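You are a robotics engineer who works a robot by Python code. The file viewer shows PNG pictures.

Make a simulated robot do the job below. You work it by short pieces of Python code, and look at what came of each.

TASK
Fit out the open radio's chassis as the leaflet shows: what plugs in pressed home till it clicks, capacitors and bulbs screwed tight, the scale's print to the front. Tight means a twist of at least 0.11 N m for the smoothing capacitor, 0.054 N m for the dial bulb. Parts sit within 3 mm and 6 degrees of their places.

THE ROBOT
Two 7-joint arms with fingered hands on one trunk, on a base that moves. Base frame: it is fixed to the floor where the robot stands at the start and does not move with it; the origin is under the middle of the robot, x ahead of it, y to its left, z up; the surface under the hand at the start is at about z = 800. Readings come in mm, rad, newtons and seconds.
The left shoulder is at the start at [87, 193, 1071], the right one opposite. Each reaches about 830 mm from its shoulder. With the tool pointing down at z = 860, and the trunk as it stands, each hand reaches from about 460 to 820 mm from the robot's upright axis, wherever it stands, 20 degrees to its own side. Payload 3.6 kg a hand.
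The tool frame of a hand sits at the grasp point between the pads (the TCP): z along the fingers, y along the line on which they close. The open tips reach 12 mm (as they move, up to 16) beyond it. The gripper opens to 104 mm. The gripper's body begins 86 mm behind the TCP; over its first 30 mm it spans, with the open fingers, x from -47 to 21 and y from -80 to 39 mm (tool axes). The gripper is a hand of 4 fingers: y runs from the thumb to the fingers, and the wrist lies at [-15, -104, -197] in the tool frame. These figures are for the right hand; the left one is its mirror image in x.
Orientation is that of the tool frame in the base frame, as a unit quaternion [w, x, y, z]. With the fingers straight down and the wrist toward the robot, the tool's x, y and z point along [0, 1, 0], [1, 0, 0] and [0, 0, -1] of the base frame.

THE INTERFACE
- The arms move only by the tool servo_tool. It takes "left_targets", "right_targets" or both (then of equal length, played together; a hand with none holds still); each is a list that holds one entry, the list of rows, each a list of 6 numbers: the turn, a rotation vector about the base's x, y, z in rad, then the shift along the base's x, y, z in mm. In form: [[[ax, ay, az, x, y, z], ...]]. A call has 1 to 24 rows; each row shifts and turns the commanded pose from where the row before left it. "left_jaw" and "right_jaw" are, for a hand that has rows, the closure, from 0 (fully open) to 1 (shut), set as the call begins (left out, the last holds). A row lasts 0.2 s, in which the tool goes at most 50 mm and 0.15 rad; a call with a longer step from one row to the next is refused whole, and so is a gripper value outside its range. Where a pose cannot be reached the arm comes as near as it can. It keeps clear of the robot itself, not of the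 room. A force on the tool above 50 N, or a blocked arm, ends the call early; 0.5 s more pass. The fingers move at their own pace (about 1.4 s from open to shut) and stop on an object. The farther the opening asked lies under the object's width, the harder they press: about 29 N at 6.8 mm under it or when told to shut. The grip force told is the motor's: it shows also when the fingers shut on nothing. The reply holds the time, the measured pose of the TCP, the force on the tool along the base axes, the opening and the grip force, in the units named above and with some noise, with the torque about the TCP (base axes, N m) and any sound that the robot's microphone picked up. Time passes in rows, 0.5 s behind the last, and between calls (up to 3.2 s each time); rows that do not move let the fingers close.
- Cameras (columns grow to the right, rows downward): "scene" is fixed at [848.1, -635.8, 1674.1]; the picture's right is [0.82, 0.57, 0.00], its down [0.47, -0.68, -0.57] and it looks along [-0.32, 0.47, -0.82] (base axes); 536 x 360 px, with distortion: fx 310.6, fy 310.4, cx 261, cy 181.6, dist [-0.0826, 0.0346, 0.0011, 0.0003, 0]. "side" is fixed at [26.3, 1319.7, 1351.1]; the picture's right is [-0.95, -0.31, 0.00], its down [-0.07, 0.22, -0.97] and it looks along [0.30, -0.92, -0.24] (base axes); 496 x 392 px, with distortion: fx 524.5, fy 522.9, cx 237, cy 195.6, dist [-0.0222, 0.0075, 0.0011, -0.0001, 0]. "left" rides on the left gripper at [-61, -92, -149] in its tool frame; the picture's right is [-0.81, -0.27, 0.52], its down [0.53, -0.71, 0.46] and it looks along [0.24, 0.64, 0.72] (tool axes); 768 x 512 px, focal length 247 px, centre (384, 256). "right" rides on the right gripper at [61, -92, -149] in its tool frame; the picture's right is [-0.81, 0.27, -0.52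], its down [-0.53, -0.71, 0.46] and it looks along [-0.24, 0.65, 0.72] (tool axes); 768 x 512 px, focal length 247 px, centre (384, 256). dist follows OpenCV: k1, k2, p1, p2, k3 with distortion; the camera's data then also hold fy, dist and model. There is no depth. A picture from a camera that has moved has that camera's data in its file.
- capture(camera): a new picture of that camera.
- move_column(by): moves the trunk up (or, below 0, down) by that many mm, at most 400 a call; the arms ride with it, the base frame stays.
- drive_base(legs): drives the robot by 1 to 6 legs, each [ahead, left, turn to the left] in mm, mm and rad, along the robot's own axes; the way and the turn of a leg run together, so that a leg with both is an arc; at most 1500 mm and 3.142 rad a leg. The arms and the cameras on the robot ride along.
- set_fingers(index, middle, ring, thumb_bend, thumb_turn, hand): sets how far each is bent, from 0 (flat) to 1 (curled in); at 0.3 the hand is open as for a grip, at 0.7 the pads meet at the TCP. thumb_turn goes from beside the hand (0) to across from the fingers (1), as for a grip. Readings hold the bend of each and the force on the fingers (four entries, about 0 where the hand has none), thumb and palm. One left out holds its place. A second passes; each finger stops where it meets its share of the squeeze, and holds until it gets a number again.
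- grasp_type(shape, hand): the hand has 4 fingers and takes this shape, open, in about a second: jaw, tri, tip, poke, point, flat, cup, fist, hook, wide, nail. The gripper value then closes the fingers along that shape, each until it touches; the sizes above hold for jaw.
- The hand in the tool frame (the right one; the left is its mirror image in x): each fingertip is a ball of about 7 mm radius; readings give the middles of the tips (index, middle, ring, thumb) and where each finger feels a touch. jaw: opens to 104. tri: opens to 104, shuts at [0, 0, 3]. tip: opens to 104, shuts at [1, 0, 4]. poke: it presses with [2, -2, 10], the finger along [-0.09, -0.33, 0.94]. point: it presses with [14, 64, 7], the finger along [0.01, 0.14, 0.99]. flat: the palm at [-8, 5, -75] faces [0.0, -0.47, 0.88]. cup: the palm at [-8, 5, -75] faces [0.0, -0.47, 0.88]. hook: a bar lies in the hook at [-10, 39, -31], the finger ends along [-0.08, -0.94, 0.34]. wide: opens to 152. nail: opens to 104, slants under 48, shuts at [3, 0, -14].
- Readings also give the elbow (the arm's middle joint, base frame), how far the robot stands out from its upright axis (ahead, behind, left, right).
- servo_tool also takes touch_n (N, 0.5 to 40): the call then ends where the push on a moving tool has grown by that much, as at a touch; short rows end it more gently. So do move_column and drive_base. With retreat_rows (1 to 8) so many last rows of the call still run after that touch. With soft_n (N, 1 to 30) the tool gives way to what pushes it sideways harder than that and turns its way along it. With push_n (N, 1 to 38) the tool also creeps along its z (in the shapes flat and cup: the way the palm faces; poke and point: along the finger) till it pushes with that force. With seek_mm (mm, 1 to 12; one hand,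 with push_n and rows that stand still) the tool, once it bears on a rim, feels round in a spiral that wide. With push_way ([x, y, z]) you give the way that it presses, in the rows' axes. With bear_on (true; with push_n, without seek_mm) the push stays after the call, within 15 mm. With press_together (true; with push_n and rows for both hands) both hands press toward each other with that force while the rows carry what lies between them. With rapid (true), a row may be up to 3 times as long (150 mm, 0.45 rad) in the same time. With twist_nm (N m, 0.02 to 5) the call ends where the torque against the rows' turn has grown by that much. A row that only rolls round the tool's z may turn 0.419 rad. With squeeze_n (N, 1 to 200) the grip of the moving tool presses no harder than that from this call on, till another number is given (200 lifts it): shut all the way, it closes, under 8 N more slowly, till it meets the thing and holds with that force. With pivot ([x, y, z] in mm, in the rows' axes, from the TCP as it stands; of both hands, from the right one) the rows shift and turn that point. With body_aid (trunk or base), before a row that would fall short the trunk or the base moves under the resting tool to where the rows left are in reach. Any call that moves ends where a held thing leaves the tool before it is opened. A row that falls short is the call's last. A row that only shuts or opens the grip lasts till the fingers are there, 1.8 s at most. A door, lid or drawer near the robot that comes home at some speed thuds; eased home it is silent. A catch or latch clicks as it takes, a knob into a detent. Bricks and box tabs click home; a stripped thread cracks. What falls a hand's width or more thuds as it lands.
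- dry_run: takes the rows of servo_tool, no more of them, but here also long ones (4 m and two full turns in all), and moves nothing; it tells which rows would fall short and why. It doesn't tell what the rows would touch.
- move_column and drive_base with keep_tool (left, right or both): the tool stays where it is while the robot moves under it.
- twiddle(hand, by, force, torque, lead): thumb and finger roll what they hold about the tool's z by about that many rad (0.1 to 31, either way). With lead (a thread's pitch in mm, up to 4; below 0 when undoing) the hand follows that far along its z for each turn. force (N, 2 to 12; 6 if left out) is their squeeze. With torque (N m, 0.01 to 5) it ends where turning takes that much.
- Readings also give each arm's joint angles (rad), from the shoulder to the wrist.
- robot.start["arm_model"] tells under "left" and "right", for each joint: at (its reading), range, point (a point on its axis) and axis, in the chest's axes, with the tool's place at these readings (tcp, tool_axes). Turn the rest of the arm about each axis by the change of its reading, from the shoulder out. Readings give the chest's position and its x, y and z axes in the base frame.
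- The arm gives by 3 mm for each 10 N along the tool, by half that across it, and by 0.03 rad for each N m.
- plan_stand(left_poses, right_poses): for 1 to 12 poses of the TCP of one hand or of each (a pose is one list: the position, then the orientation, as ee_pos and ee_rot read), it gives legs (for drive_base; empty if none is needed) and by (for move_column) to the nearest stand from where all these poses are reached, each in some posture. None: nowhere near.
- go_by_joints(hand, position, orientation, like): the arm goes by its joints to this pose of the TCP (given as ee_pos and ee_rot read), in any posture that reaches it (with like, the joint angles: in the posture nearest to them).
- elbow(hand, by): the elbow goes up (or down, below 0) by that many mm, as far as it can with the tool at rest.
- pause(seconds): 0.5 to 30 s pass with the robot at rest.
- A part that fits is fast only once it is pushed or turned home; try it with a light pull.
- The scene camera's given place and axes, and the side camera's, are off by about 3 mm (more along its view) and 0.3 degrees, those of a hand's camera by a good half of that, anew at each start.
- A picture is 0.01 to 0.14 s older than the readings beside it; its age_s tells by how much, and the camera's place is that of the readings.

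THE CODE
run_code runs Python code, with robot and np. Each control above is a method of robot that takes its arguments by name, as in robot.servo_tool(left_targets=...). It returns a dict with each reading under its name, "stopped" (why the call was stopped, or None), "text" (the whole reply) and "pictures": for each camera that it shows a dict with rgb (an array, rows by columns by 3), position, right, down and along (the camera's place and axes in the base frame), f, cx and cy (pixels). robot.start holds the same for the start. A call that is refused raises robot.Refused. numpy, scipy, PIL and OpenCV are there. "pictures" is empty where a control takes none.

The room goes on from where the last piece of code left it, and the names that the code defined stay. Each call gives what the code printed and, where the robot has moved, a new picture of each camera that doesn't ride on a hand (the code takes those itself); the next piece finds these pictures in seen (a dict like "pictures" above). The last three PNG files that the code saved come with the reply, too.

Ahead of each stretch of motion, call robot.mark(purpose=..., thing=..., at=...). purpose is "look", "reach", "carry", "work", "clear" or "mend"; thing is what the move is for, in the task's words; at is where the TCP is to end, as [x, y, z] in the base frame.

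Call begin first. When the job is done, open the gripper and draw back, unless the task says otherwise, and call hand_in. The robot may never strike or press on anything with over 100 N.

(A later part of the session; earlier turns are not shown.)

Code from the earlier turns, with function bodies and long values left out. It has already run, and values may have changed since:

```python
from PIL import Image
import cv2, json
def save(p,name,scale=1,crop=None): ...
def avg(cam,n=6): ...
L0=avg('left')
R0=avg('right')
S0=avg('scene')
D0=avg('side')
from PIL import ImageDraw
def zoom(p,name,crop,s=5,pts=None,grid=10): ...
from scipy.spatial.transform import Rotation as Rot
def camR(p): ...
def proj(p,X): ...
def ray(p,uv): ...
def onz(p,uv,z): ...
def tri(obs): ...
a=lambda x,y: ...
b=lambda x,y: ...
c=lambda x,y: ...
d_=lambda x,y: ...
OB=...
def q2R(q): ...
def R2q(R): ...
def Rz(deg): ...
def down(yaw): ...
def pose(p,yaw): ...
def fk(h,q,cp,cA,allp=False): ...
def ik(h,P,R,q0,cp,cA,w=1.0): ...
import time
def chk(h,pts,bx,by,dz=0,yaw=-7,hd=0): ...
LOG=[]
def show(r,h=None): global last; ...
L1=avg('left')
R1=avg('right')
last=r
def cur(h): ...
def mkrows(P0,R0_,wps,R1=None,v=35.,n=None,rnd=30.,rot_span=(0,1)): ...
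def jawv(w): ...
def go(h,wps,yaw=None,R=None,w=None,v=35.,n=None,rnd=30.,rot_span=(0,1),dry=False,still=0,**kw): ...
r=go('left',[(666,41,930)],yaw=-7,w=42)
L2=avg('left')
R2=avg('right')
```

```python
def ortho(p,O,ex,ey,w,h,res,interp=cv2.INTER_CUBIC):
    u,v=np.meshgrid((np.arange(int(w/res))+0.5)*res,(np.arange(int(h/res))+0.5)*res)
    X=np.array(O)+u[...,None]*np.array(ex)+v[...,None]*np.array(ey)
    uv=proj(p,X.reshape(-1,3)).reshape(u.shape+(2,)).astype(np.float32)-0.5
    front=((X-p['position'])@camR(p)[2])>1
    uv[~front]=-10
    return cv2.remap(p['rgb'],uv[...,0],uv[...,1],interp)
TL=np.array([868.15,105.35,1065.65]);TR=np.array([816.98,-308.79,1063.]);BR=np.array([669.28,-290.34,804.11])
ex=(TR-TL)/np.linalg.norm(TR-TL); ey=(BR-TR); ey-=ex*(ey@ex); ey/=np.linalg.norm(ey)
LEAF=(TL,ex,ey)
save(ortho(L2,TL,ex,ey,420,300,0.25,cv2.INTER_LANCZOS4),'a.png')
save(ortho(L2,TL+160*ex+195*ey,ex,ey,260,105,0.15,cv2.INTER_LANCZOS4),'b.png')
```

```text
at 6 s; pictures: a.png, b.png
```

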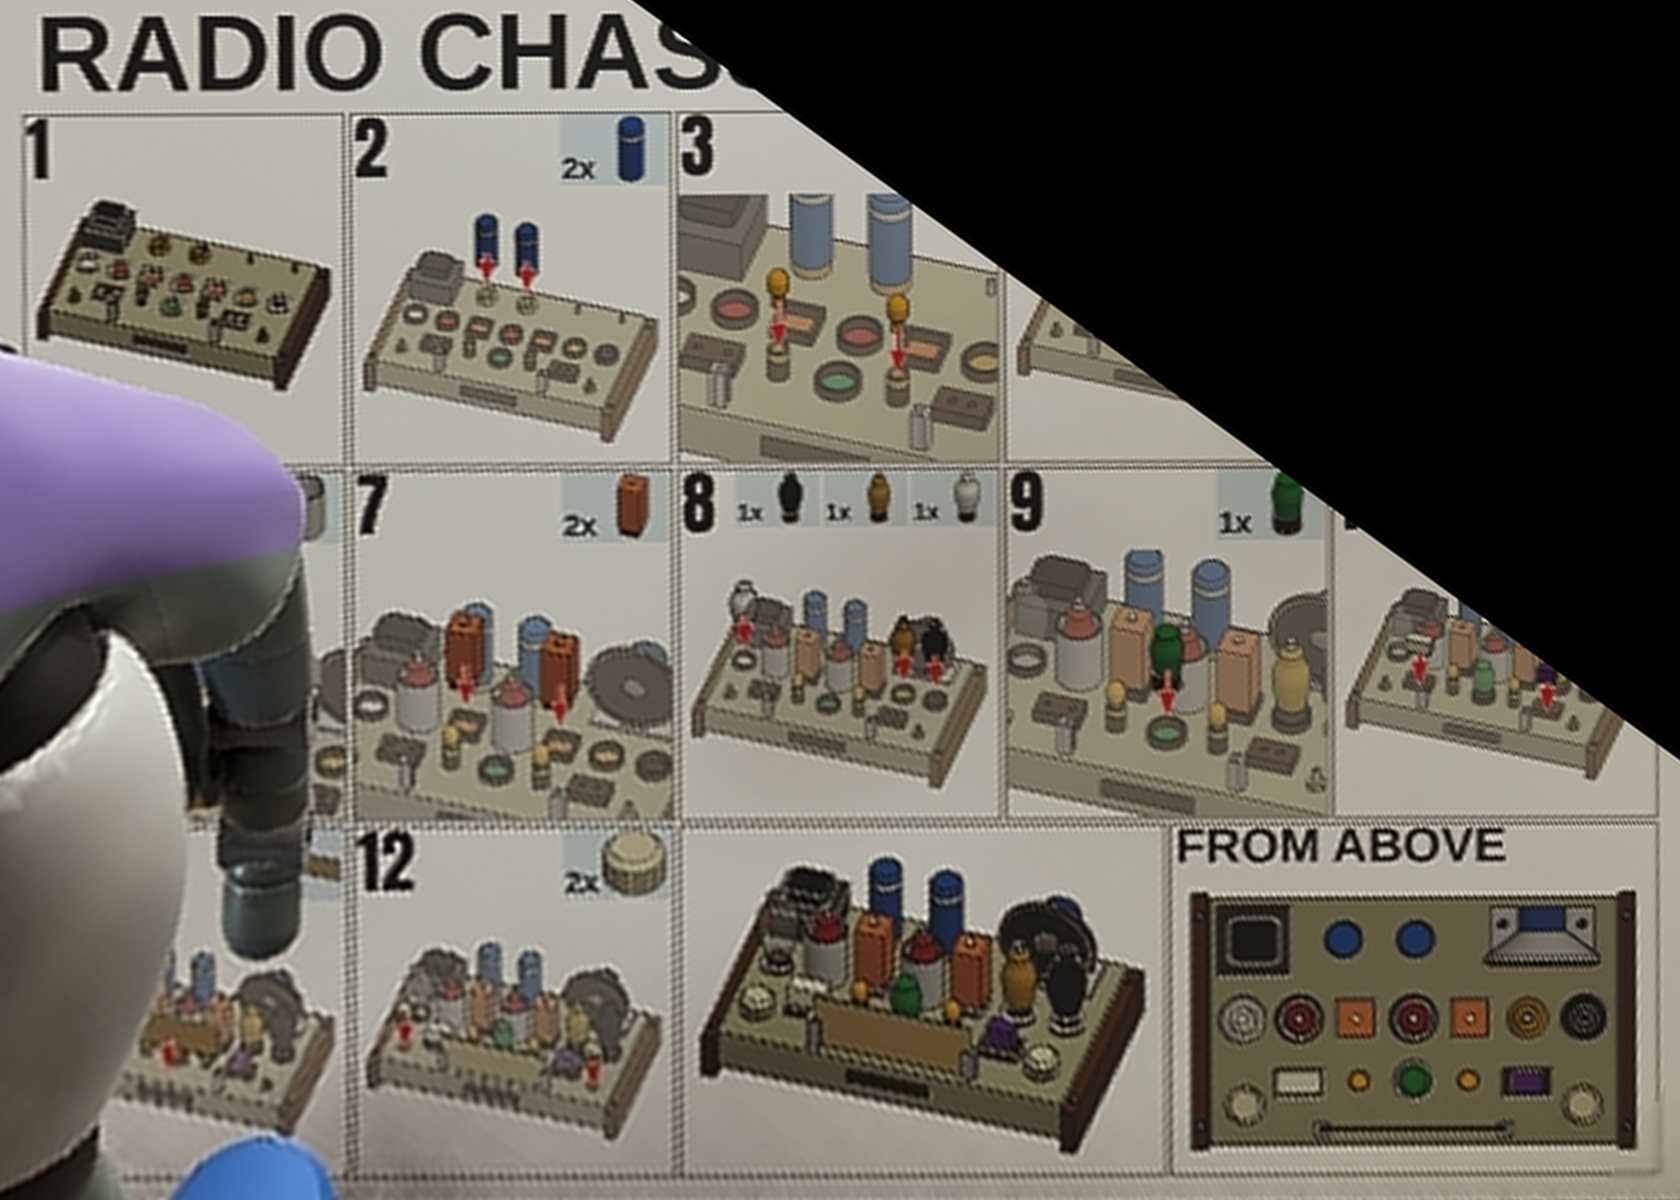

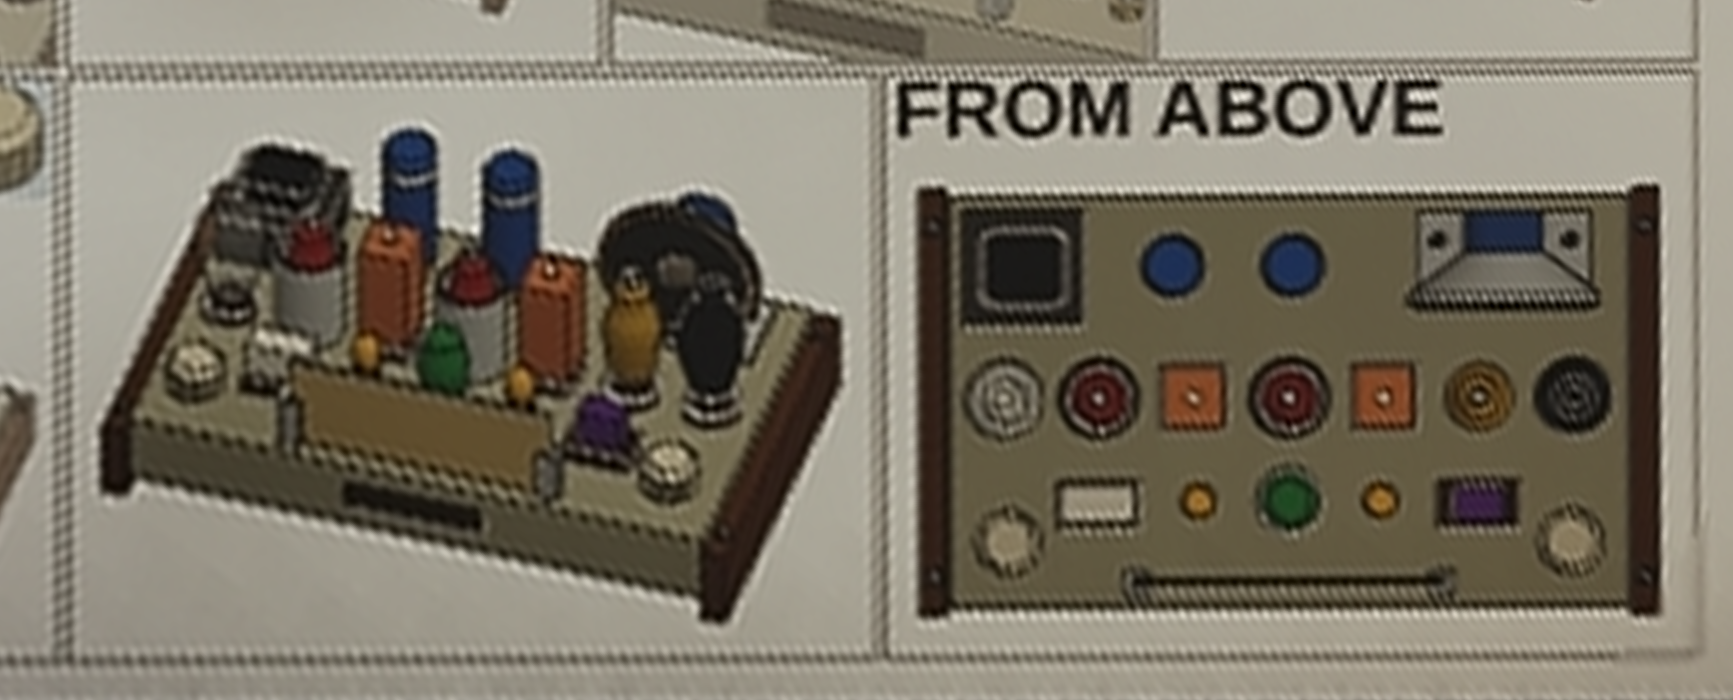

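```python
VIEWS={}
for n,p,cam in [('L0',L0,'left'),('L1',L1,'left'),('L2',L2,'left'),('R0',R0,'right'),('R1',R1,'right'),('S0',S0,'scene'),('D0',D0,'side')]:
    p['cam']=cam; VIEWS[n]=p
MNT={c_:np.zeros(6) for c_ in ['left','right','scene','side']}
def corr(p,m=None,dv=None):
    if p.get('corrected'): return p
    m=MNT[p['cam']] if m is None else m
    if dv is not None: m=m+dv
    R=camR(p); q=dict(p); q['position']=p['position']+R.T@m[3:]
    R2=cv2.Rodrigues(m[:3])[0]@R; q['right'],q['down'],q['along']=R2; q['corrected']=True
    return q
def gray(im): return cv2.cvtColor(im,cv2.COLOR_RGB2GRAY).astype(np.float32)
def pxsize(p,X,ex,ey):
    uv=proj(p,[X,X+ex,X+ey]); J=(uv[1:]-uv[0]).T; s=np.linalg.svd(J)[1]; return 1/s[1],1/s[0]
def patch(p,X,ex,ey,n,res):
    k=(np.arange(n)-(n-1)/2)*res; u,v=np.meshgrid(k,k)
    uv=proj(p,(X+u[...,None]*ex+v[...,None]*ey).reshape(-1,3)).reshape(n,n,2).astype(np.float32)-0.5
    H_,W_=p['rgb'].shape[:2]
    if uv.min()<0 or uv[...,0].max()>W_-1 or uv[...,1].max()>H_-1: return None
    return cv2.remap(p['g'],uv[...,0],uv[...,1],cv2.INTER_CUBIC)
def match(pa,pb,X,ex,ey,thr=0.88,n=29,m=10):
    if (X-pb['position'])@camR(pb)[2]<30: return None
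    sa=pxsize(pa,X,ex,ey);sb=pxsize(pb,X,ex,ey)
    if sb[0]>3.5*sa[0] or sa[0]>3.5*sb[0] or sb[0]>3.5*sb[1]: return None
    res=max(np.sqrt(sa[0]*sa[1]),np.sqrt(sb[0]*sb[1]))/2
    A=patch(pa,X,ex,ey,n,res);B=patch(pb,X,ex,ey,n+2*m,res)
    if A is None or B is None: return None
    A=cv2.GaussianBlur(A,(0,0),1.5);B=cv2.GaussianBlur(B,(0,0),1.5)
    if A.std()<4: return None
    C=cv2.matchTemplate(B,A,cv2.TM_CCOEFF_NORMED); j,i=np.unravel_index(C.argmax(),C.shape)
    if C[j,i]<thr or min(i,j)<1 or max(i,j)>2*m-1: return None
    Hs=np.array([[C[j,i+1]+C[j,i-1]-2*C[j,i],(C[j+1,i+1]+C[j-1,i-1]-C[j+1,i-1]-C[j-1,i+1])/4],[0,C[j+1,i]+C[j-1,i]-2*C[j,i]]]);Hs[1,0]=Hs[0,1]
    ev=np.linalg.eigvalsh(-Hs)
    if ev[0]<0.012: return None
    dd=-np.linalg.solve(Hs,[(C[j,i+1]-C[j,i-1])/2,(C[j+1,i]-C[j-1,i])/2])
    return proj(pb,X+(i-m+dd[0])*res*ex+(j-m+dd[1])*res*ey)[0],C[j,i]
def handmask(cam):
    M=np.full((512,768),255,np.uint8)
    if cam=='left': cv2.fillPoly(M,[np.array([[0,185],[330,180],[400,260],[445,400],[410,420],[300,330],[190,512],[0,512]])],0)
    elif cam=='right': cv2.fillPoly(M,[np.array([[768,185],[438,180],[368,260],[323,400],[358,420],[468,330],[578,512],[768,512]])],0)
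    else: return None
    return M
EX=np.array([1.,0,0]);EY=np.array([0,1.,0])
def planes(p,uv):
    d=ray(p,uv); out=[]
    nrm=np.cross(LEAF[1],LEAF[2]); t=(LEAF[0]-p['position'])@nrm/(d@nrm); X=p['position']+t*d
    if t>0 and 0<(X-LEAF[0])@LEAF[1]<418 and 0<(X-LEAF[0])@LEAF[2]<298: return [(X,LEAF[1],LEAF[2])]
    if d[2]<-0.15:
        for z in [0,800,812,825,840,855,865,880]:
            X=onz(p,uv,z); 
            if z==0 or (300<X[0]<1500 and -700<X[1]<700): out.append((X,EX,EY))
    return out
def tracks(names,refs,maxc=500):
    V={n:corr(VIEWS[n]) for n in names}
    for v in V.values(): v['g']=gray(v['rgb'])
    T=[]
    for a_ in refs:
        pa=V[a_]; cs=cv2.goodFeaturesToTrack(cv2.GaussianBlur(pa['g'],(0,0),1),maxc,0.01,6,mask=handmask(pa['cam']))
        for uv in cs[:,0]+0.5:
            best=None
            for X,ex,ey in planes(pa,uv):
                o={};sc=0
                for b_ in names:
                    if b_==a_: continue
                    mm=match(pa,V[b_],X,ex,ey)
                    if mm: o[b_]=mm[0]; sc+=mm[1]-0.8
                if o and (best is None or sc>best[0]): best=(sc,X,o)
            if best: best[2][a_]=uv.astype(float); T.append((best[1],best[2]))
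    return T
t=time.time(); T0=tracks(list(VIEWS),['L0','L1','L2','R0','R1']); print(len(T0),time.time()-t)
from collections import Counter
print(Counter(n for X,o in T0 for n in o)); print(Counter(len(o) for X,o in T0))
```

```text
1368 27.82792091369629
Counter({'L0': 1124, 'L1': 1051, 'R0': 1027, 'R1': 888, 'L2': 719, 'D0': 471, 'S0': 214})
Counter({5: 398, 2: 319, 6: 240, 3: 218, 4: 193})
at 6 s; pictures: none, as the robot has not moved
```

```python
from scipy.sparse import lil_matrix
def BA(T,extra=None,sv=(0.0005,0.3),verbose=True,iters=6):
    names=sorted({n for X,o in T for n in o}); cams=['left','right','scene','side']
    nm=24; nv=6*len(names)
    x=np.concatenate([MNT[c_] for c_ in cams]+[np.zeros(nv)])
    sig=np.concatenate([[0.003]*3+[1.8]*3]*2+[[0.0055]*3+[3,3,5]]*2+[[sv[0]]*3+[sv[1]]*3]*len(names))
    Xs=np.array([X for X,o in T],float)
    idx={n:np.array([i for i,(X,o) in enumerate(T) if n in o]) for n in names}
    uvs={n:np.array([T[i][1][n] for i in idx[n]]) for n in names}
    for it in range(iters):
        N=len(x); Hcc=np.diag(1/sig**2); gc=-x/sig**2
        Hpp=np.zeros((len(T),3,3))+np.eye(3)*1e-6; gp=np.zeros((len(T),3)); Hcp=np.zeros((len(T),N,3)); st={}
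        for k,n in enumerate(names):
            p=VIEWS[n]; ci=cams.index(p['cam'])*6; vi=nm+6*k
            m=x[ci:ci+6]+x[vi:vi+6]; I=idx[n]; pc=corr(p,m)
            f0=proj(pc,Xs[I]); e=uvs[n]-f0
            Jc=np.stack([(proj(corr(p,m+np.eye(6)[j]*(1e-5 if j<3 else 1e-2)),Xs[I])-f0)/(1e-5 if j<3 else 1e-2) for j in range(6)],2)
            Jp=np.stack([(proj(pc,Xs[I]+np.eye(3)[j]*1e-2)-f0)/1e-2 for j in range(3)],2)
            en=np.linalg.norm(e,axis=1); s=0.25 if it>1 else 1.0
            w=1/(0.5**2)/(1+(en/s)**2)
            st[n]=(len(I),np.median(en))
            A=np.einsum('n,nia,nib->ab',w,Jc,Jc); g=np.einsum('n,nia,ni->a',w,Jc,e); B=np.einsum('n,nia,nib->nab',w,Jc,Jp)
            for i1 in (ci,vi):
                gc[i1:i1+6]+=g; Hcp[I,i1:i1+6]+=B
                for i2 in (ci,vi): Hcc[i1:i1+6,i2:i2+6]+=A
            Hpp[I]+=np.einsum('n,nia,nib->nab',w,Jp,Jp); gp[I]+=np.einsum('n,nia,ni->na',w,Jp,e)
        Hi=np.linalg.inv(Hpp); W=np.einsum('nab,nbc->nac',Hcp,Hi)
        Sx=Hcc-np.einsum('nac,nbc->ab',W,Hcp,optimize=True); gs=gc-np.einsum('nac,nc->a',W,gp)
        if extra:
            for fn in extra:
                r0=fn(x); J=np.stack([(fn(x+np.eye(N)[j]*1e-5)-r0)/1e-5 for j in range(24)],1); Sx[:24,:24]+=J.T@J; gs[:24]-=J.T@r0
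        dx=np.linalg.solve(Sx,gs); x=x+dx
        Xs+=np.einsum('nab,nb->na',Hi,gp-np.einsum('nab,a->nb',Hcp,dx))
    sd=np.sqrt(np.diag(np.linalg.inv(Sx)))
    out={c_:x[6*i:6*i+6] for i,c_ in enumerate(cams)}
    if verbose:
        for i,c_ in enumerate(cams): print(c_,'rot deg',np.degrees(out[c_][:3]),'t',out[c_][3:],'sd',np.degrees(sd[6*i:6*i+3]),sd[6*i+3:6*i+6])
        for k,n in enumerate(names): print(n,st[n][0],'med %.2f'%st[n][1],np.degrees(x[nm+6*k:nm+6*k+3]),x[nm+6*k+3:nm+6*k+6])
    return out,{n:x[nm+6*k:nm+6*k+6] for k,n in enumerate(names)},Xs
out,DV,Xs=BA(T0,iters=12)
print('floor z',np.median([X[2] for X in Xs if X[2]<300]))
```

```text
left rot deg [ 0.17 -0.15  0.03] t [0.11 0.3  1.12] sd [0.07 0.06 0.07] [1.16 1.17 1.15]
right rot deg [ 0.06  0.05 -0.03] t [-0.82  1.57 -0.43] sd [0.08 0.07 0.07] [1.2  1.16 1.17]
scene rot deg [ 0.    0.31 -0.01] t [ 0.5  -3.86 -7.05] sd [0.1 0.1 0.1] [1.76 1.84 1.87]
side rot deg [-0.07  0.01  0.07] t [-0.57 -0.7  -1.38] sd [0.08 0.08 0.11] [2.19 2.27 2.59]
D0 471 med 0.10 [-0.  0.  0.] [-0.01 -0.01 -0.  ]
L0 1124 med 0.06 [-0.01 -0.01 -0.01] [ 0.52 -0.25  0.01]
L1 1051 med 0.06 [0.02 0.01 0.  ] [-0.23  0.26 -0.19]
L2 719 med 0.06 [-0. -0.  0.] [-0.29 -0.01  0.22]
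R0 1027 med 0.10 [-0.01  0.03  0.  ] [-0.08  0.12 -0.2 ]
R1 888 med 0.09 [ 0.01 -0.02 -0.  ] [ 0.06 -0.07  0.18]
S0 214 med 0.17 [ 0.  0. -0.] [ 0.   -0.04 -0.03]
floor z 71.70383752242006
at 6 s; pictures: none, as the robot has not moved
```

```python
MNT.update(out)
def V(n): return corr(VIEWS[n],dv=DV.get(n))
for k,o in OB.items():
    X,res=tri([(V(n+'0'),uv) for n,uv in o if n!='D']); print(k,X.round(1),res.round(1))
YAW=-6.85
eu=Rz(YAW)@EX; ev=Rz(YAW)@EY
CO=np.array([480.,-165,0])
def topview(p,ctr,z,w,h,res,yaw=None):
    yaw=YAW if yaw is None else yaw
    eu=Rz(yaw)@EX; ev=Rz(yaw)@EY
    O=np.array([ctr[0],ctr[1],z])+ev*w/2+eu*h/2
    return ortho(p,O,-ev,-eu,w,h,res)
save(topview(V('L1'),CO,863,360,220,0.2),'a.png')
save(topview(V('R0'),CO,863,360,220,0.2),'b.png')
```

```text
nut1 [ 547.5 -116.6  867.6] [ 0.   0.2  0.3  0.   0.5 -0.2]
nut2 [ 540.7 -174.2  867.8] [ 0.1  0.1  0.1  0.1  0.5 -0. ]
scrFL [412.7  16.6 852.1] [-0.   0.3  0.2 -0.3  0.1  0.5]
scrFR [ 371.5 -324.   851.3] [ 0.1  0.2  0.4 -0.1]
scrBR [ 539.5 -345.5  850.5] [ 0.1  0.2  0.3 -0.1]
plFL [397.4   9.8 855.2] [ 0.1 -0.2 -0.2  0.1  0.  -0.1]
plFR [ 356.3 -314.2  855.8] [ 0.1  0.1  0.3 -0. ]
plBR [ 553.  -339.8  857. ] [ 0.1  0.3  0.4 -0.2]
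hL1 [438.8 -56.6 867.3] [ 0.  -0.1  0.1  0.6  1.2 -0.9]
hL2 [436.1 -77.9 869.1] [-0.  -0.2 -0.2  0.3 -0.  -0.4]
hR1 [ 416.5 -243.4  865.5] [ 0.1  0.2  0.5 -0.2]
hR2 [ 415.  -257.2  865. ] [ 0.2  0.3  0.7 -0.2]
or1 [545.1  56.4 884.5] [ 0.1 -0.  -0.1 -0.1  0.2  0.3]
or2 [493.1 123.3 884. ] [ 0.1  0.1  0.  -0.1  0.4  0.1]
redA [426.   71.4 887.1] [-0.1  0.4  0.3 -0.1  0.2  0.1]
redB [552.3 116.1 888.4] [ 0.1  0.  -0.  -0.   0.3 -0. ]
yel [433.9 130.2 895.1] [ 0.2 -0.2 -0.2  0.   0.2  0. ]
bluA [663.6  41.  890.7] [-0.1  0.2  0.3  0.  -0.  -0.2]
bluB [611.6 107.5 892.1] [-0.1  0.1  0.1 -0.1 -0.2  0.1]
blk [604.3  49.3 899.4] [-0.   0.2  0.2 -0.2 -0.1  0.2]
sClear [493.9 -27.9 864.6] [-0.   0.2  0.2  0.   0.2 -0.1]
sRed1 [488.4 -73.6 864.4] [ 0.   0.2  0.3 -0.   0.5 -0.1]
sOr1 [ 482.5 -119.5  864.6] [-0.   0.2  0.2 -0.   0.1 -0.1]
sRed2 [ 476.5 -164.3  863.9] [ 0.1  0.2  0.4 -0.2]
sOr2 [ 470.8 -210.   862.1] [ 0.1  0.1  0.2 -0.1]
sYel [ 465.3 -255.5  862.5] [ 0.1  0.2  0.3 -0.1]
sBlk [ 459.9 -300.8  863.3] [ 0.2  0.3  0.5 -0.2]
sGrn [ 427.3 -158.2  864. ] [ 0.   0.1  0.2 -0.1]
bs1 [ 433.8 -114.7  880.8] [ 0.   0.1  0.2  0.2  0.6 -0.2]
bs2 [ 422.7 -202.2  880.8] [ 0.1  0.2  0.5 -0.2]
kn1 [424.2 -21.7 871.6] [-0.  -0.3 -0.1  0.3 -0.  -0.6]
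kn2 [ 392.1 -291.2  873.9] [ 0.1  0.2  0.4 -0.1]
pin1 [ 542.8 -245.8  866.5] [ 0.1  0.2  0.4 -0.2]
pin2 [ 535.7 -308.6  869.3] [ 0.2  0.4  0.6 -0.2]
bulb1 [ 376.2 -381.1  831.2] [ 0.2  0.3  0.7 -0.1]
bulb2 [ 368.6 -440.6  828.9] [0.2 0.4 0.8 0. ]
knobA [ 501.6 -389.9  829.9] [ 0.2  0.4  0.7 -0.1]
can1 [ 660.1 -389.   859. ] [ 0.4  0.7  0.9 -0.3]
trayFR [392.3  45.9 811.2] [-0.  0.  0. -0.]
trayBR [690.4   7.6 813.6] [-0.  -0.4 -0.2  0.7  0.6 -0.7]
tray2FL [ 348.4 -348.3  815.2] [ 0.2  0.3  0.6 -0.1]
tray2FR [ 335.1 -466.6  811.5] [0.3 0.4 1.  0.1]
tray2BL [ 527.8 -370.3  814.2] [ 0.1  0.1  0.2 -0.1]
trA [543.1 -32.8 816.4] [  6.5  -9.1 -13.8   1.2  10.2   6.9]
trB [537.9 -79.  898.5] [ -2.4 -16.1 -14.7  12.1  -9.8  -7.9]
at 6 s; pictures: a.png, b.png
```

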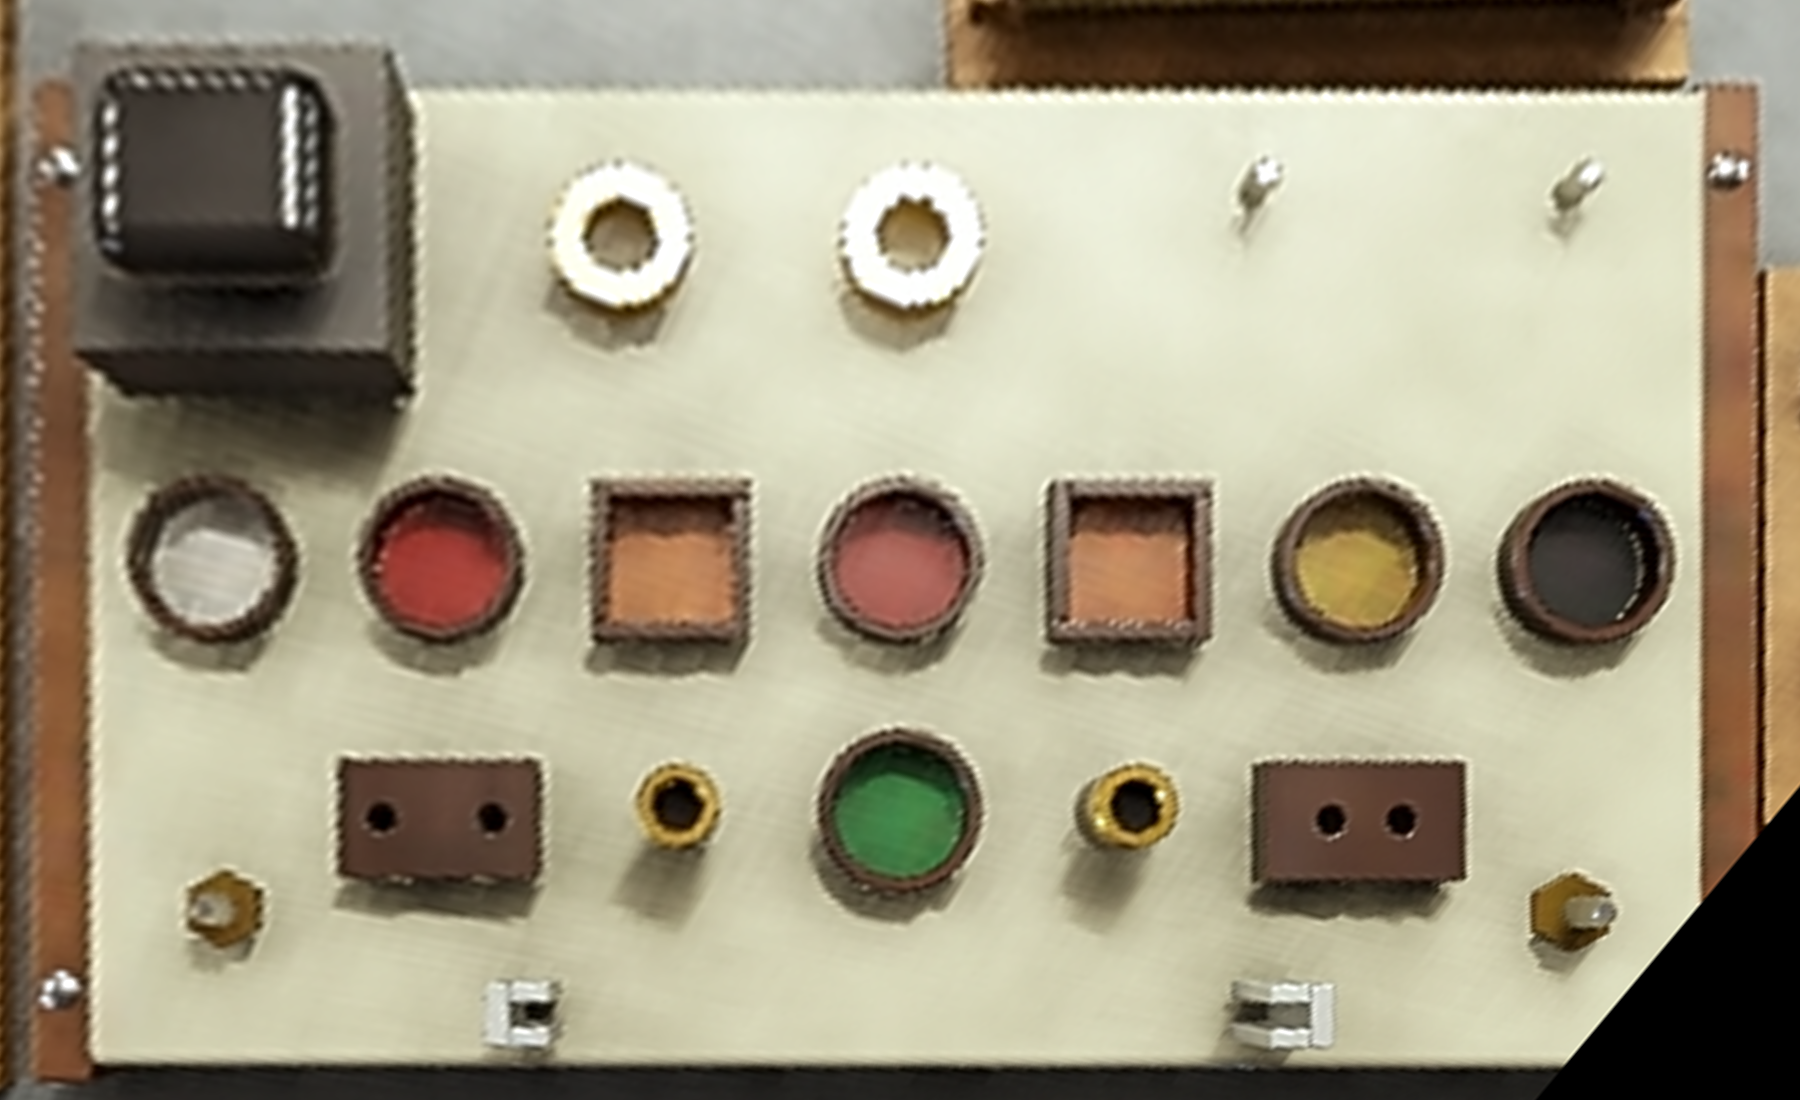

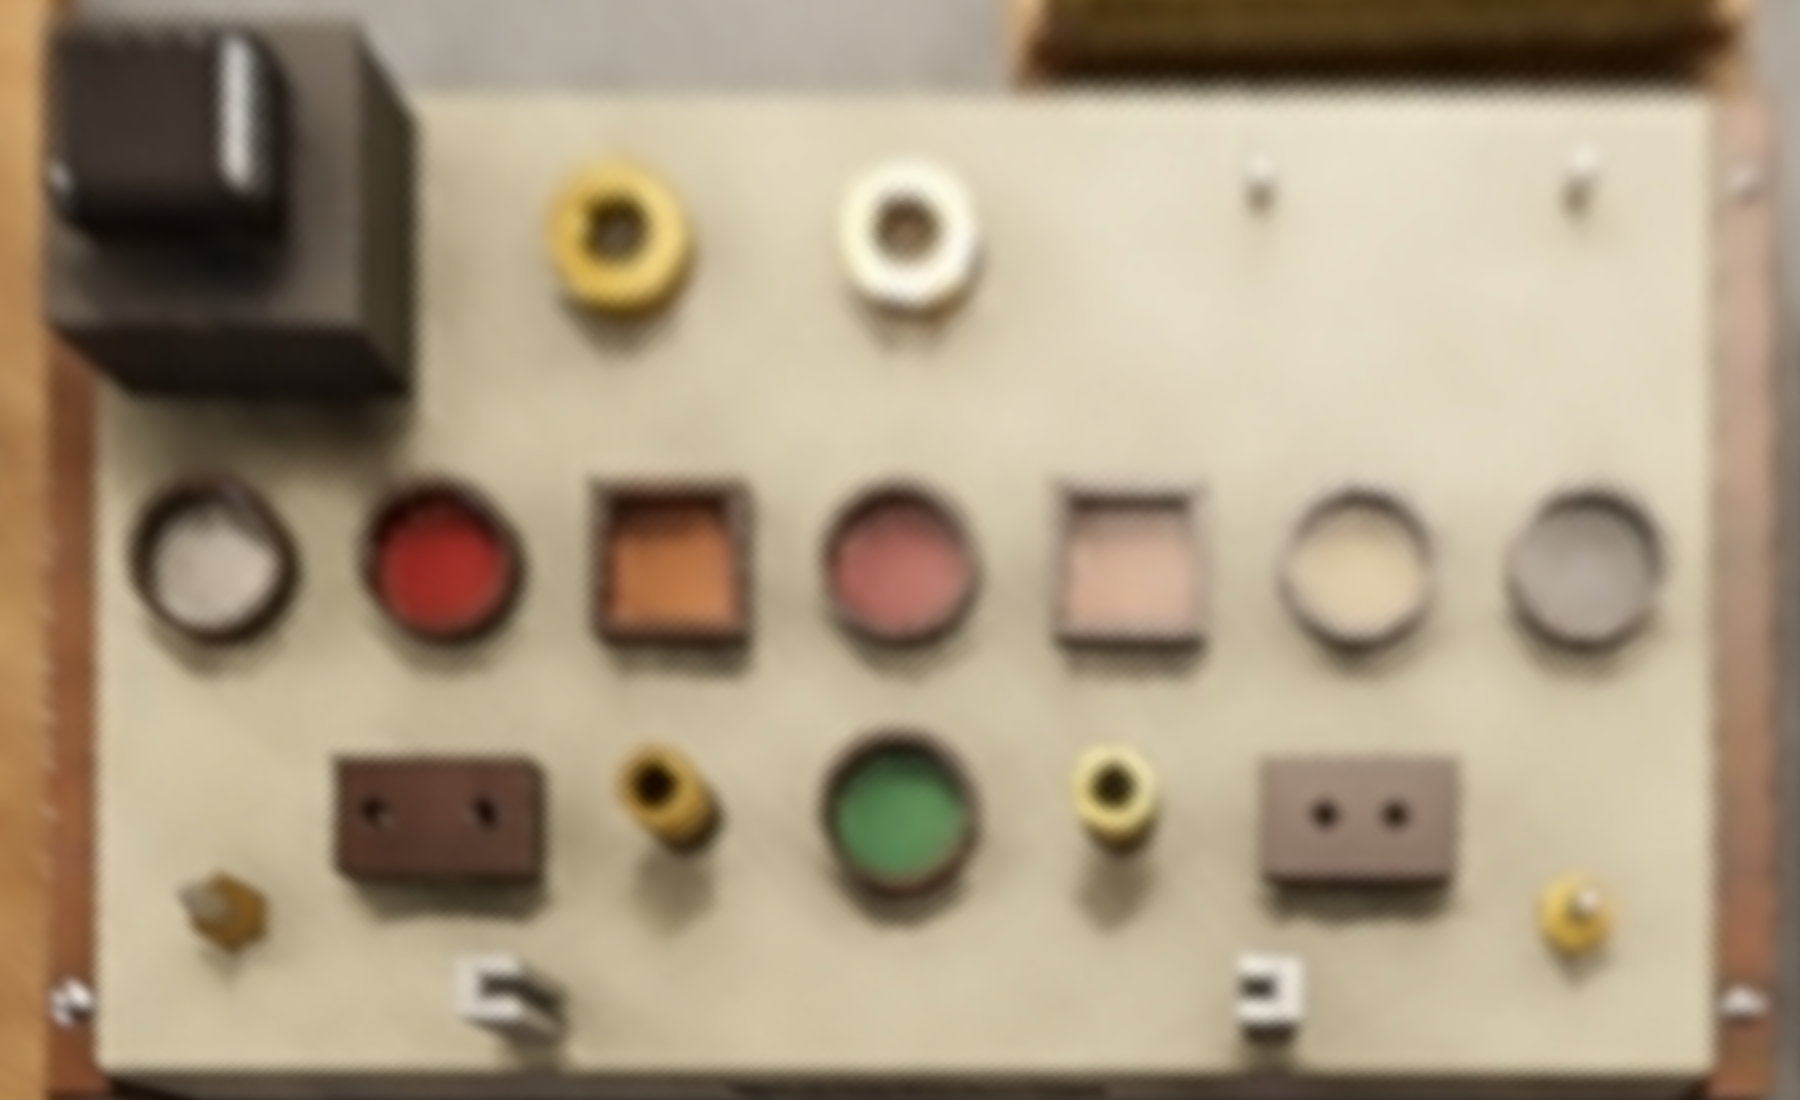

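```python
def tvpx(p,ctr,z,w,h,res,px,py,yaw=None):
    yaw=YAW if yaw is None else yaw
    eu=Rz(yaw)@EX; ev=Rz(yaw)@EY
    X=np.array([ctr[0],ctr[1],z])+ev*(w/2-px*res)+eu*(h/2-py*res)
    return (p,proj(p,X)[0])
l1=lambda x,y:tvpx(V('L1'),CO,863,360,220,0.2,x,y)
r0=lambda x,y:tvpx(V('R0'),CO,863,360,220,0.2,x,y)
ex_=lambda k:[(V(n+'0'),uv) for n,uv in OB[k] if n in 'LS'] if k in OB else []
CL=dict(nut1=((620,233),(617,228)),nut2=((912,233),(908,229)),sClear=((212,556),(211,557)),sRed1=((442,557),(440,557)),sOr1=((671,558),(671,559)),sRed2=((902,558),(901,560)),sOr2=((1132,558),(1131,561)),sYel=((1362,559),(1360,563)),sBlk=((1592,560),(1590,563)),sGrn=((902,808),(901,810)),
hL1=((382,818),(375,811)),hL2=((492,818),(485,811)),hR1=((1331,820),(1325,815)),hR2=((1401,820),(1396,815)),bs1=((677,803),(654,784)),bs2=((1136,805),(1112,786)),kn1=((205,908),(195,893)),kn2=((1600,912),(1586,903)),pin1=((1266,170),(1260,166)),pin2=((1588,172),(1583,166)),postL=((483,1015),(457,989)),postR=((1337,1016),(1303,989)))
SK={}
for k,(p1,p2) in CL.items():
    X,res=tri([l1(*p1),r0(*p2)]+ex_(k)); SK[k]=X; print(k,X.round(1),'uv',np.array([(X-CO)@eu,(X-CO)@ev]).round(1),res.round(1))
def circ(c_,r,n=48,ax=(EX,EY)):
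    t=np.linspace(0,2*np.pi,n,endpoint=False); return np.array(c_,float)+r*(np.cos(t)[:,None]*ax[0]+np.sin(t)[:,None]*ax[1])
def tiles(items,name,size=440,cols=4):
    ims=[]
    for p,ctr,half,pts in items:
        uv=proj(p,ctr)[0]; s=size/(2*half)
        M=np.array([[s,0,size/2-0.5-s*(uv[0]-0.5)],[0,s,size/2-0.5-s*(uv[1]-0.5)]])
        im=Image.fromarray(cv2.warpAffine(p['rgb'],M,(size,size),flags=cv2.INTER_CUBIC)); d=ImageDraw.Draw(im)
        if pts is not None and len(pts):
            for q in proj(p,pts):
                X=size/2+s*(q[0]-uv[0]);Y=size/2+s*(q[1]-uv[1]); d.ellipse([X-1.2,Y-1.2,X+0.7,Y+0.7],fill=(0,255,255))
        ims.append(np.array(im))
    cols=min(cols,len(ims))
    while len(ims)%cols: ims.append(np.zeros_like(ims[0]))
    Image.fromarray(np.vstack([np.hstack(ims[i:i+cols]) for i in range(0,len(ims),cols)])).save(name)
def tips(r,h):
    P=np.array(r[h+'_ee_pos']);R=q2R(r[h+'_ee_rot']); return P+np.array(r[h+'_fingertips'])@R.T
def ball(p,c_,r=7):
    d=c_-p['position'];d/=np.linalg.norm(d);e1=np.cross(d,[0,0,1.]);e1/=np.linalg.norm(e1); return circ(c_,r,24,(e1,np.cross(d,e1)))
A_=np.array([663.6,41,891]);B_=np.array([611.6,107.5,891])
it=[]
for c_ in (A_,B_):
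    pts=np.vstack([circ(c_,14),circ(c_-[0,0,75],14)])
    for n,hf in [('L2',45),('L0',25),('L1',25),('R0',28)]: it.append((V(n),c_-[0,0,25],hf,pts))
tp=tips(last,'left'); p=V('L2')
it+= [(p,tp[0],25,ball(p,tp[0])),(p,tp[3],25,ball(p,tp[3]))]
tiles(it,'a.png')
```

```text
nut1 [ 548.  -117.1  867.3] uv [61.8 55.6] [ 0.1  0.1 -0.3  0.   0.1 -0.2  0.5  0. ]
nut2 [ 540.9 -174.4  867.7] uv [61.6 -2.1] [ 0.2  0.1 -0.1 -0.   0.1 -0.1  0.5  0. ]
sClear [494.4 -28.4 864.4] uv [ -2.  137.3] [ 0.1  0.4 -0.2 -0.   0.1 -0.4  0.2  0.1]
sRed1 [488.8 -73.9 864.6] uv [-2.1 91.5] [ 0.1  0.3 -0.1  0.   0.1 -0.3  0.5  0. ]
sOr1 [ 482.8 -119.5  865.4] uv [-2.6 45.5] [ 0.4  0.3 -0.1 -0.2 -0.1 -0.3  0.2 -0.2]
sRed2 [ 477.8 -165.1  864.4] uv [-2.2 -0.4] [ 0.2  0.2  0.1 -0.2  0.6  0. ]
sOr2 [ 472.5 -210.7  863.4] uv [ -2.  -46.3] [ 0.2  0.2  0.2 -0.1  0.5  0. ]
sYel [ 466.8 -256.2  863.6] uv [ -2.3 -92.1] [ 0.1  0.3  0.3 -0.2  0.5  0.1]
sBlk [ 461.1 -301.7  863.9] uv [  -2.5 -138. ] [ 0.2  0.2  0.2 -0.2  0.6  0.1]
sGrn [ 428.4 -159.1  864.2] uv [-51.9  -0.3] [ 0.1  0.2  0.1 -0.2  0.3  0.2]
hL1 [438.8 -56.6 867.3] uv [-53.9 102.7] [ 0.1 -0.   0.   0.5  0.  -0.1  1.2 -0.9]
hL2 [436.1 -78.1 868.5] uv [-54.  81.] [-0.   0.1 -0.2  0.2  0.  -0.3 -0.1 -0.2]
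hR1 [ 416.1 -243.3  865.8] uv [-54.1 -85.4] [-0.1 -0.1  0.1  0.4  0.4 -0.3]
hR2 [ 414.5 -257.4  865.2] uv [-54.  -99.5] [-0.  -0.1  0.1  0.4  0.5 -0.3]
bs1 [ 433.8 -114.9  880.7] uv [-51.8  44.2] [ 0.   0.1  0.1  0.2  0.  -0.1  0.6 -0.2]
bs2 [ 423.  -202.2  880.6] uv [-52.1 -43.7] [ 0.   0.   0.1  0.2  0.6 -0.2]
kn1 [424.8 -21.7 874. ] uv [-71.9 135.7] [ 0.4  0.1 -0.6  0.4  0.  -0.7  0.1 -1. ]
kn2 [ 391.7 -291.2  872.7] uv [ -72.6 -135.9] [ 0.   0.1  0.2 -0.   0.4  0.1]
pin1 [ 544.8 -245.5  867.9] uv [ 73.9 -72.2] [ 0.3  0.1  0.1  0.1  1.  -0.2]
pin2 [ 536.7 -308.3  868.6] uv [  73.4 -135.5] [ 0.3 -0.  -0.1  0.   0.9 -0. ]
postL [398.3 -74.  885.7] uv [-92.   80.6] [ 0.1 -0.1 -0.1  0. ]
postR [ 378.9 -233.4  888. ] uv [-92.2 -80. ] [-0.   0.1  0.1 -0. ]
at 6 s; pictures: a.png
```

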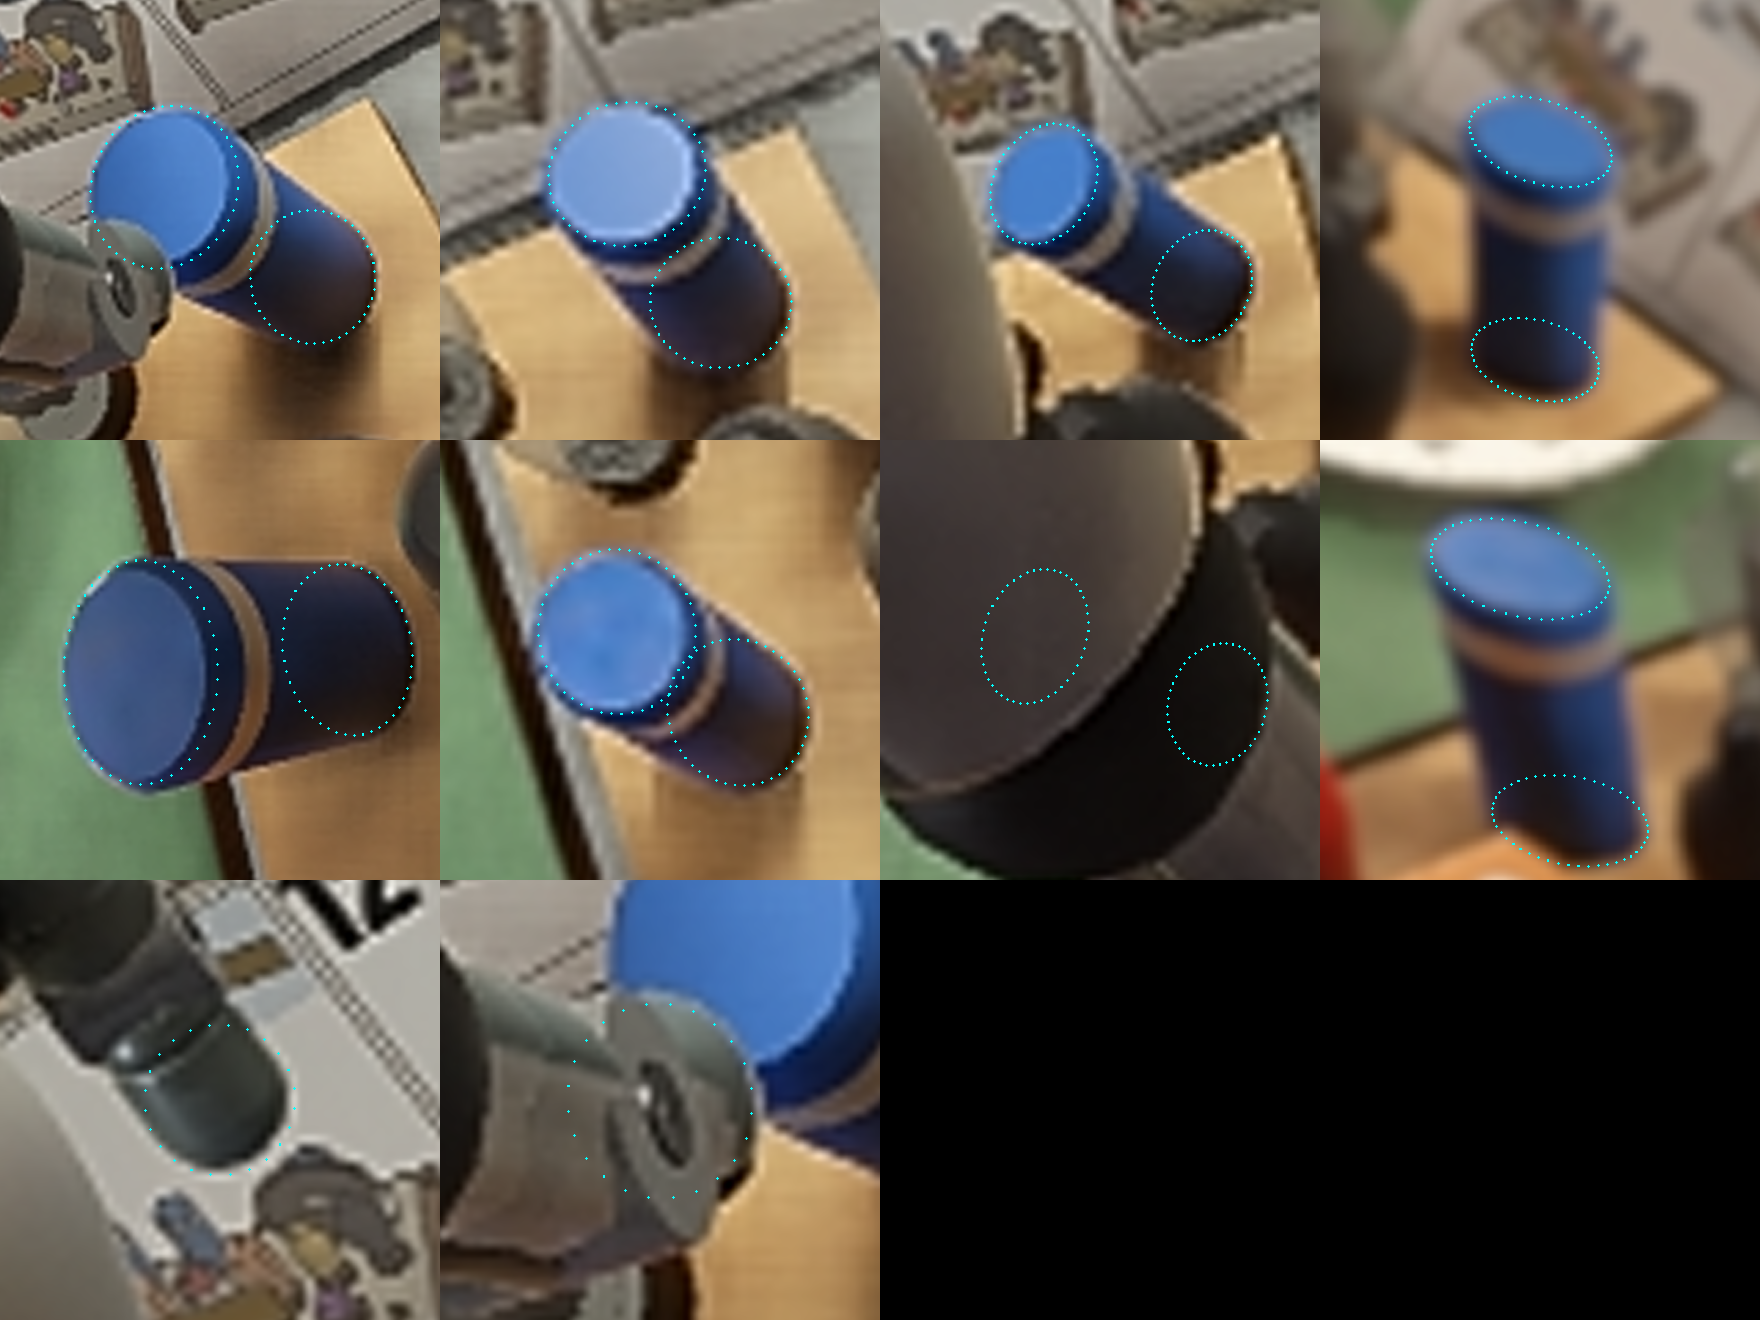

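```python
def snap(name,cam,n=4):
    p=avg(cam,n); p['cam']=cam; p['read']=last; VIEWS[name]=p; return corr(p)
D2=snap('D2','side'); S2=snap('S2','scene'); R2['cam']='right'; VIEWS['R2']=R2
P,R=cur('left')
g=np.array([P+R@np.array([0,y,z]) for y in range(-80,81,10) for z in range(-100,11,10)])
Bk=np.array([604.3,49.3,0])
prof=np.vstack([circ(Bk+[0,0,z],r_,30) for z,r_ in [(899,5),(865,19),(815,13)]])
tiles([(D2,P+[0,0,30],50,g),(V('R2'),P+[0,0,20],50,g),(S2,P+[0,0,30],45,g),(V('L2'),Bk+[0,0,860],50,prof),(V('R0'),Bk+[0,0,860],30,prof),(V('D0'),Bk+[0,0,860],25,prof)],'a.png',600,3)
```

```text
at 6 s; pictures: a.png
```

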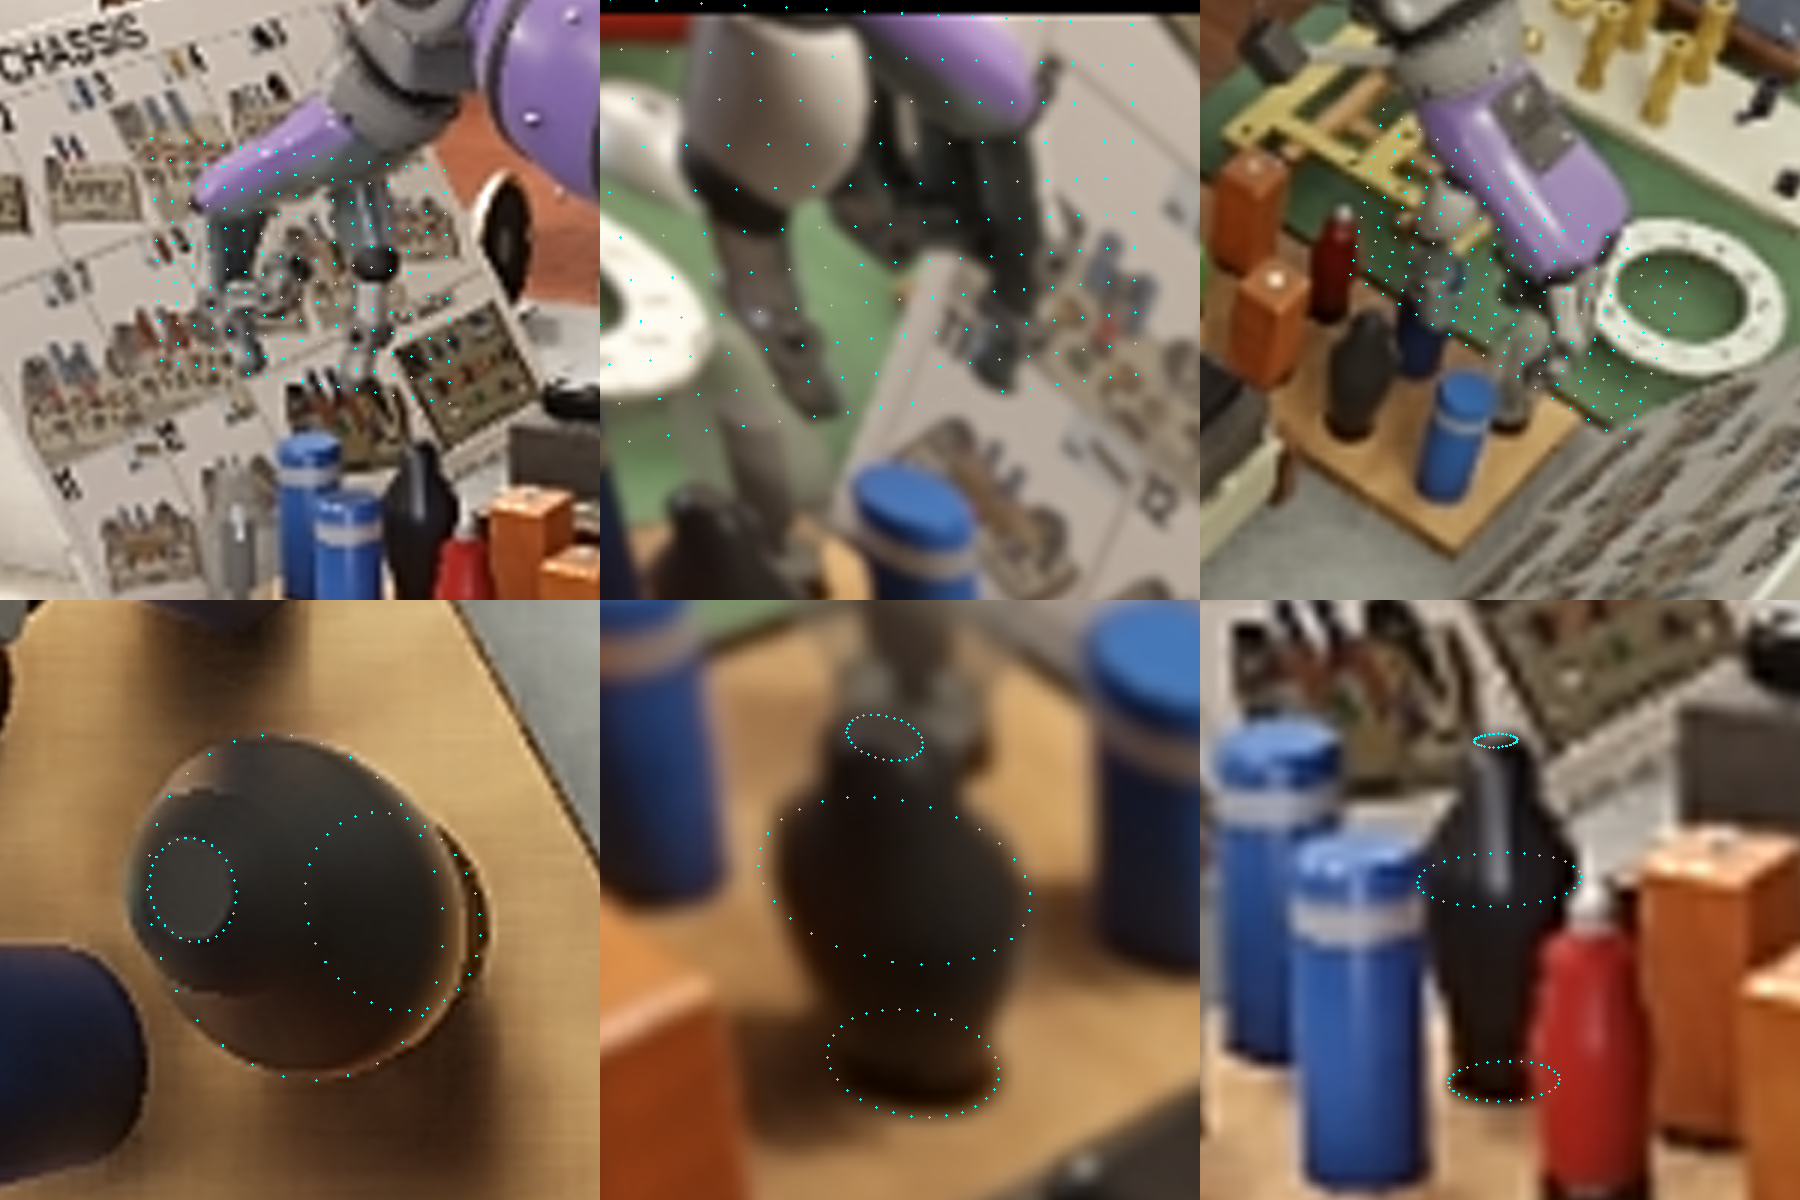

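```python
def hold(h,w=None,rows=1,**kw):
    args={h+'_targets':[[[0.]*6]*rows]}
    if w is not None: args[h+'_jaw']=jawv(w)
    r=robot.servo_tool(**args,**kw); show(r,h); LOG.append(r['text']); return r
r=go('left',[(663.9,41.2,900),(663.9,41.2,876)],yaw=3,w=39,v=12,rnd=10,rot_span=(0,0.5))
p=snap('L3','left')
A_=np.array([663.6,41,892]); tp=tips(last,'left')
tiles([(p,A_-[0,0,25],55,np.vstack([circ(A_,13.5),circ(A_-[0,0,77],14.5),ball(p,tp[0])]))],'a.png',900,1)
print(tp)
```

```text
left pos [663.9, 40.1, 877.0] yaw 2.9 z [0.001, -0.001, -1.0] F [0.9, 0.1, -0.1] M [0.02, -0.02, -0.01] w 36.9 g 0.1 ff [0.0, 0.0, 0.0, 0.0, 0.0, 0.0]
t 7.5 stopped: None | left joints allow a turn about the tool's z of: [0.873, -1.047]
[[689.77  41.51 872.94]
 [659.57  49.16 924.38]
 [655.97  64.51 932.65]
 [635.52  39.15 873.86]]
at 8 s; pictures: scene, side, a.png
```

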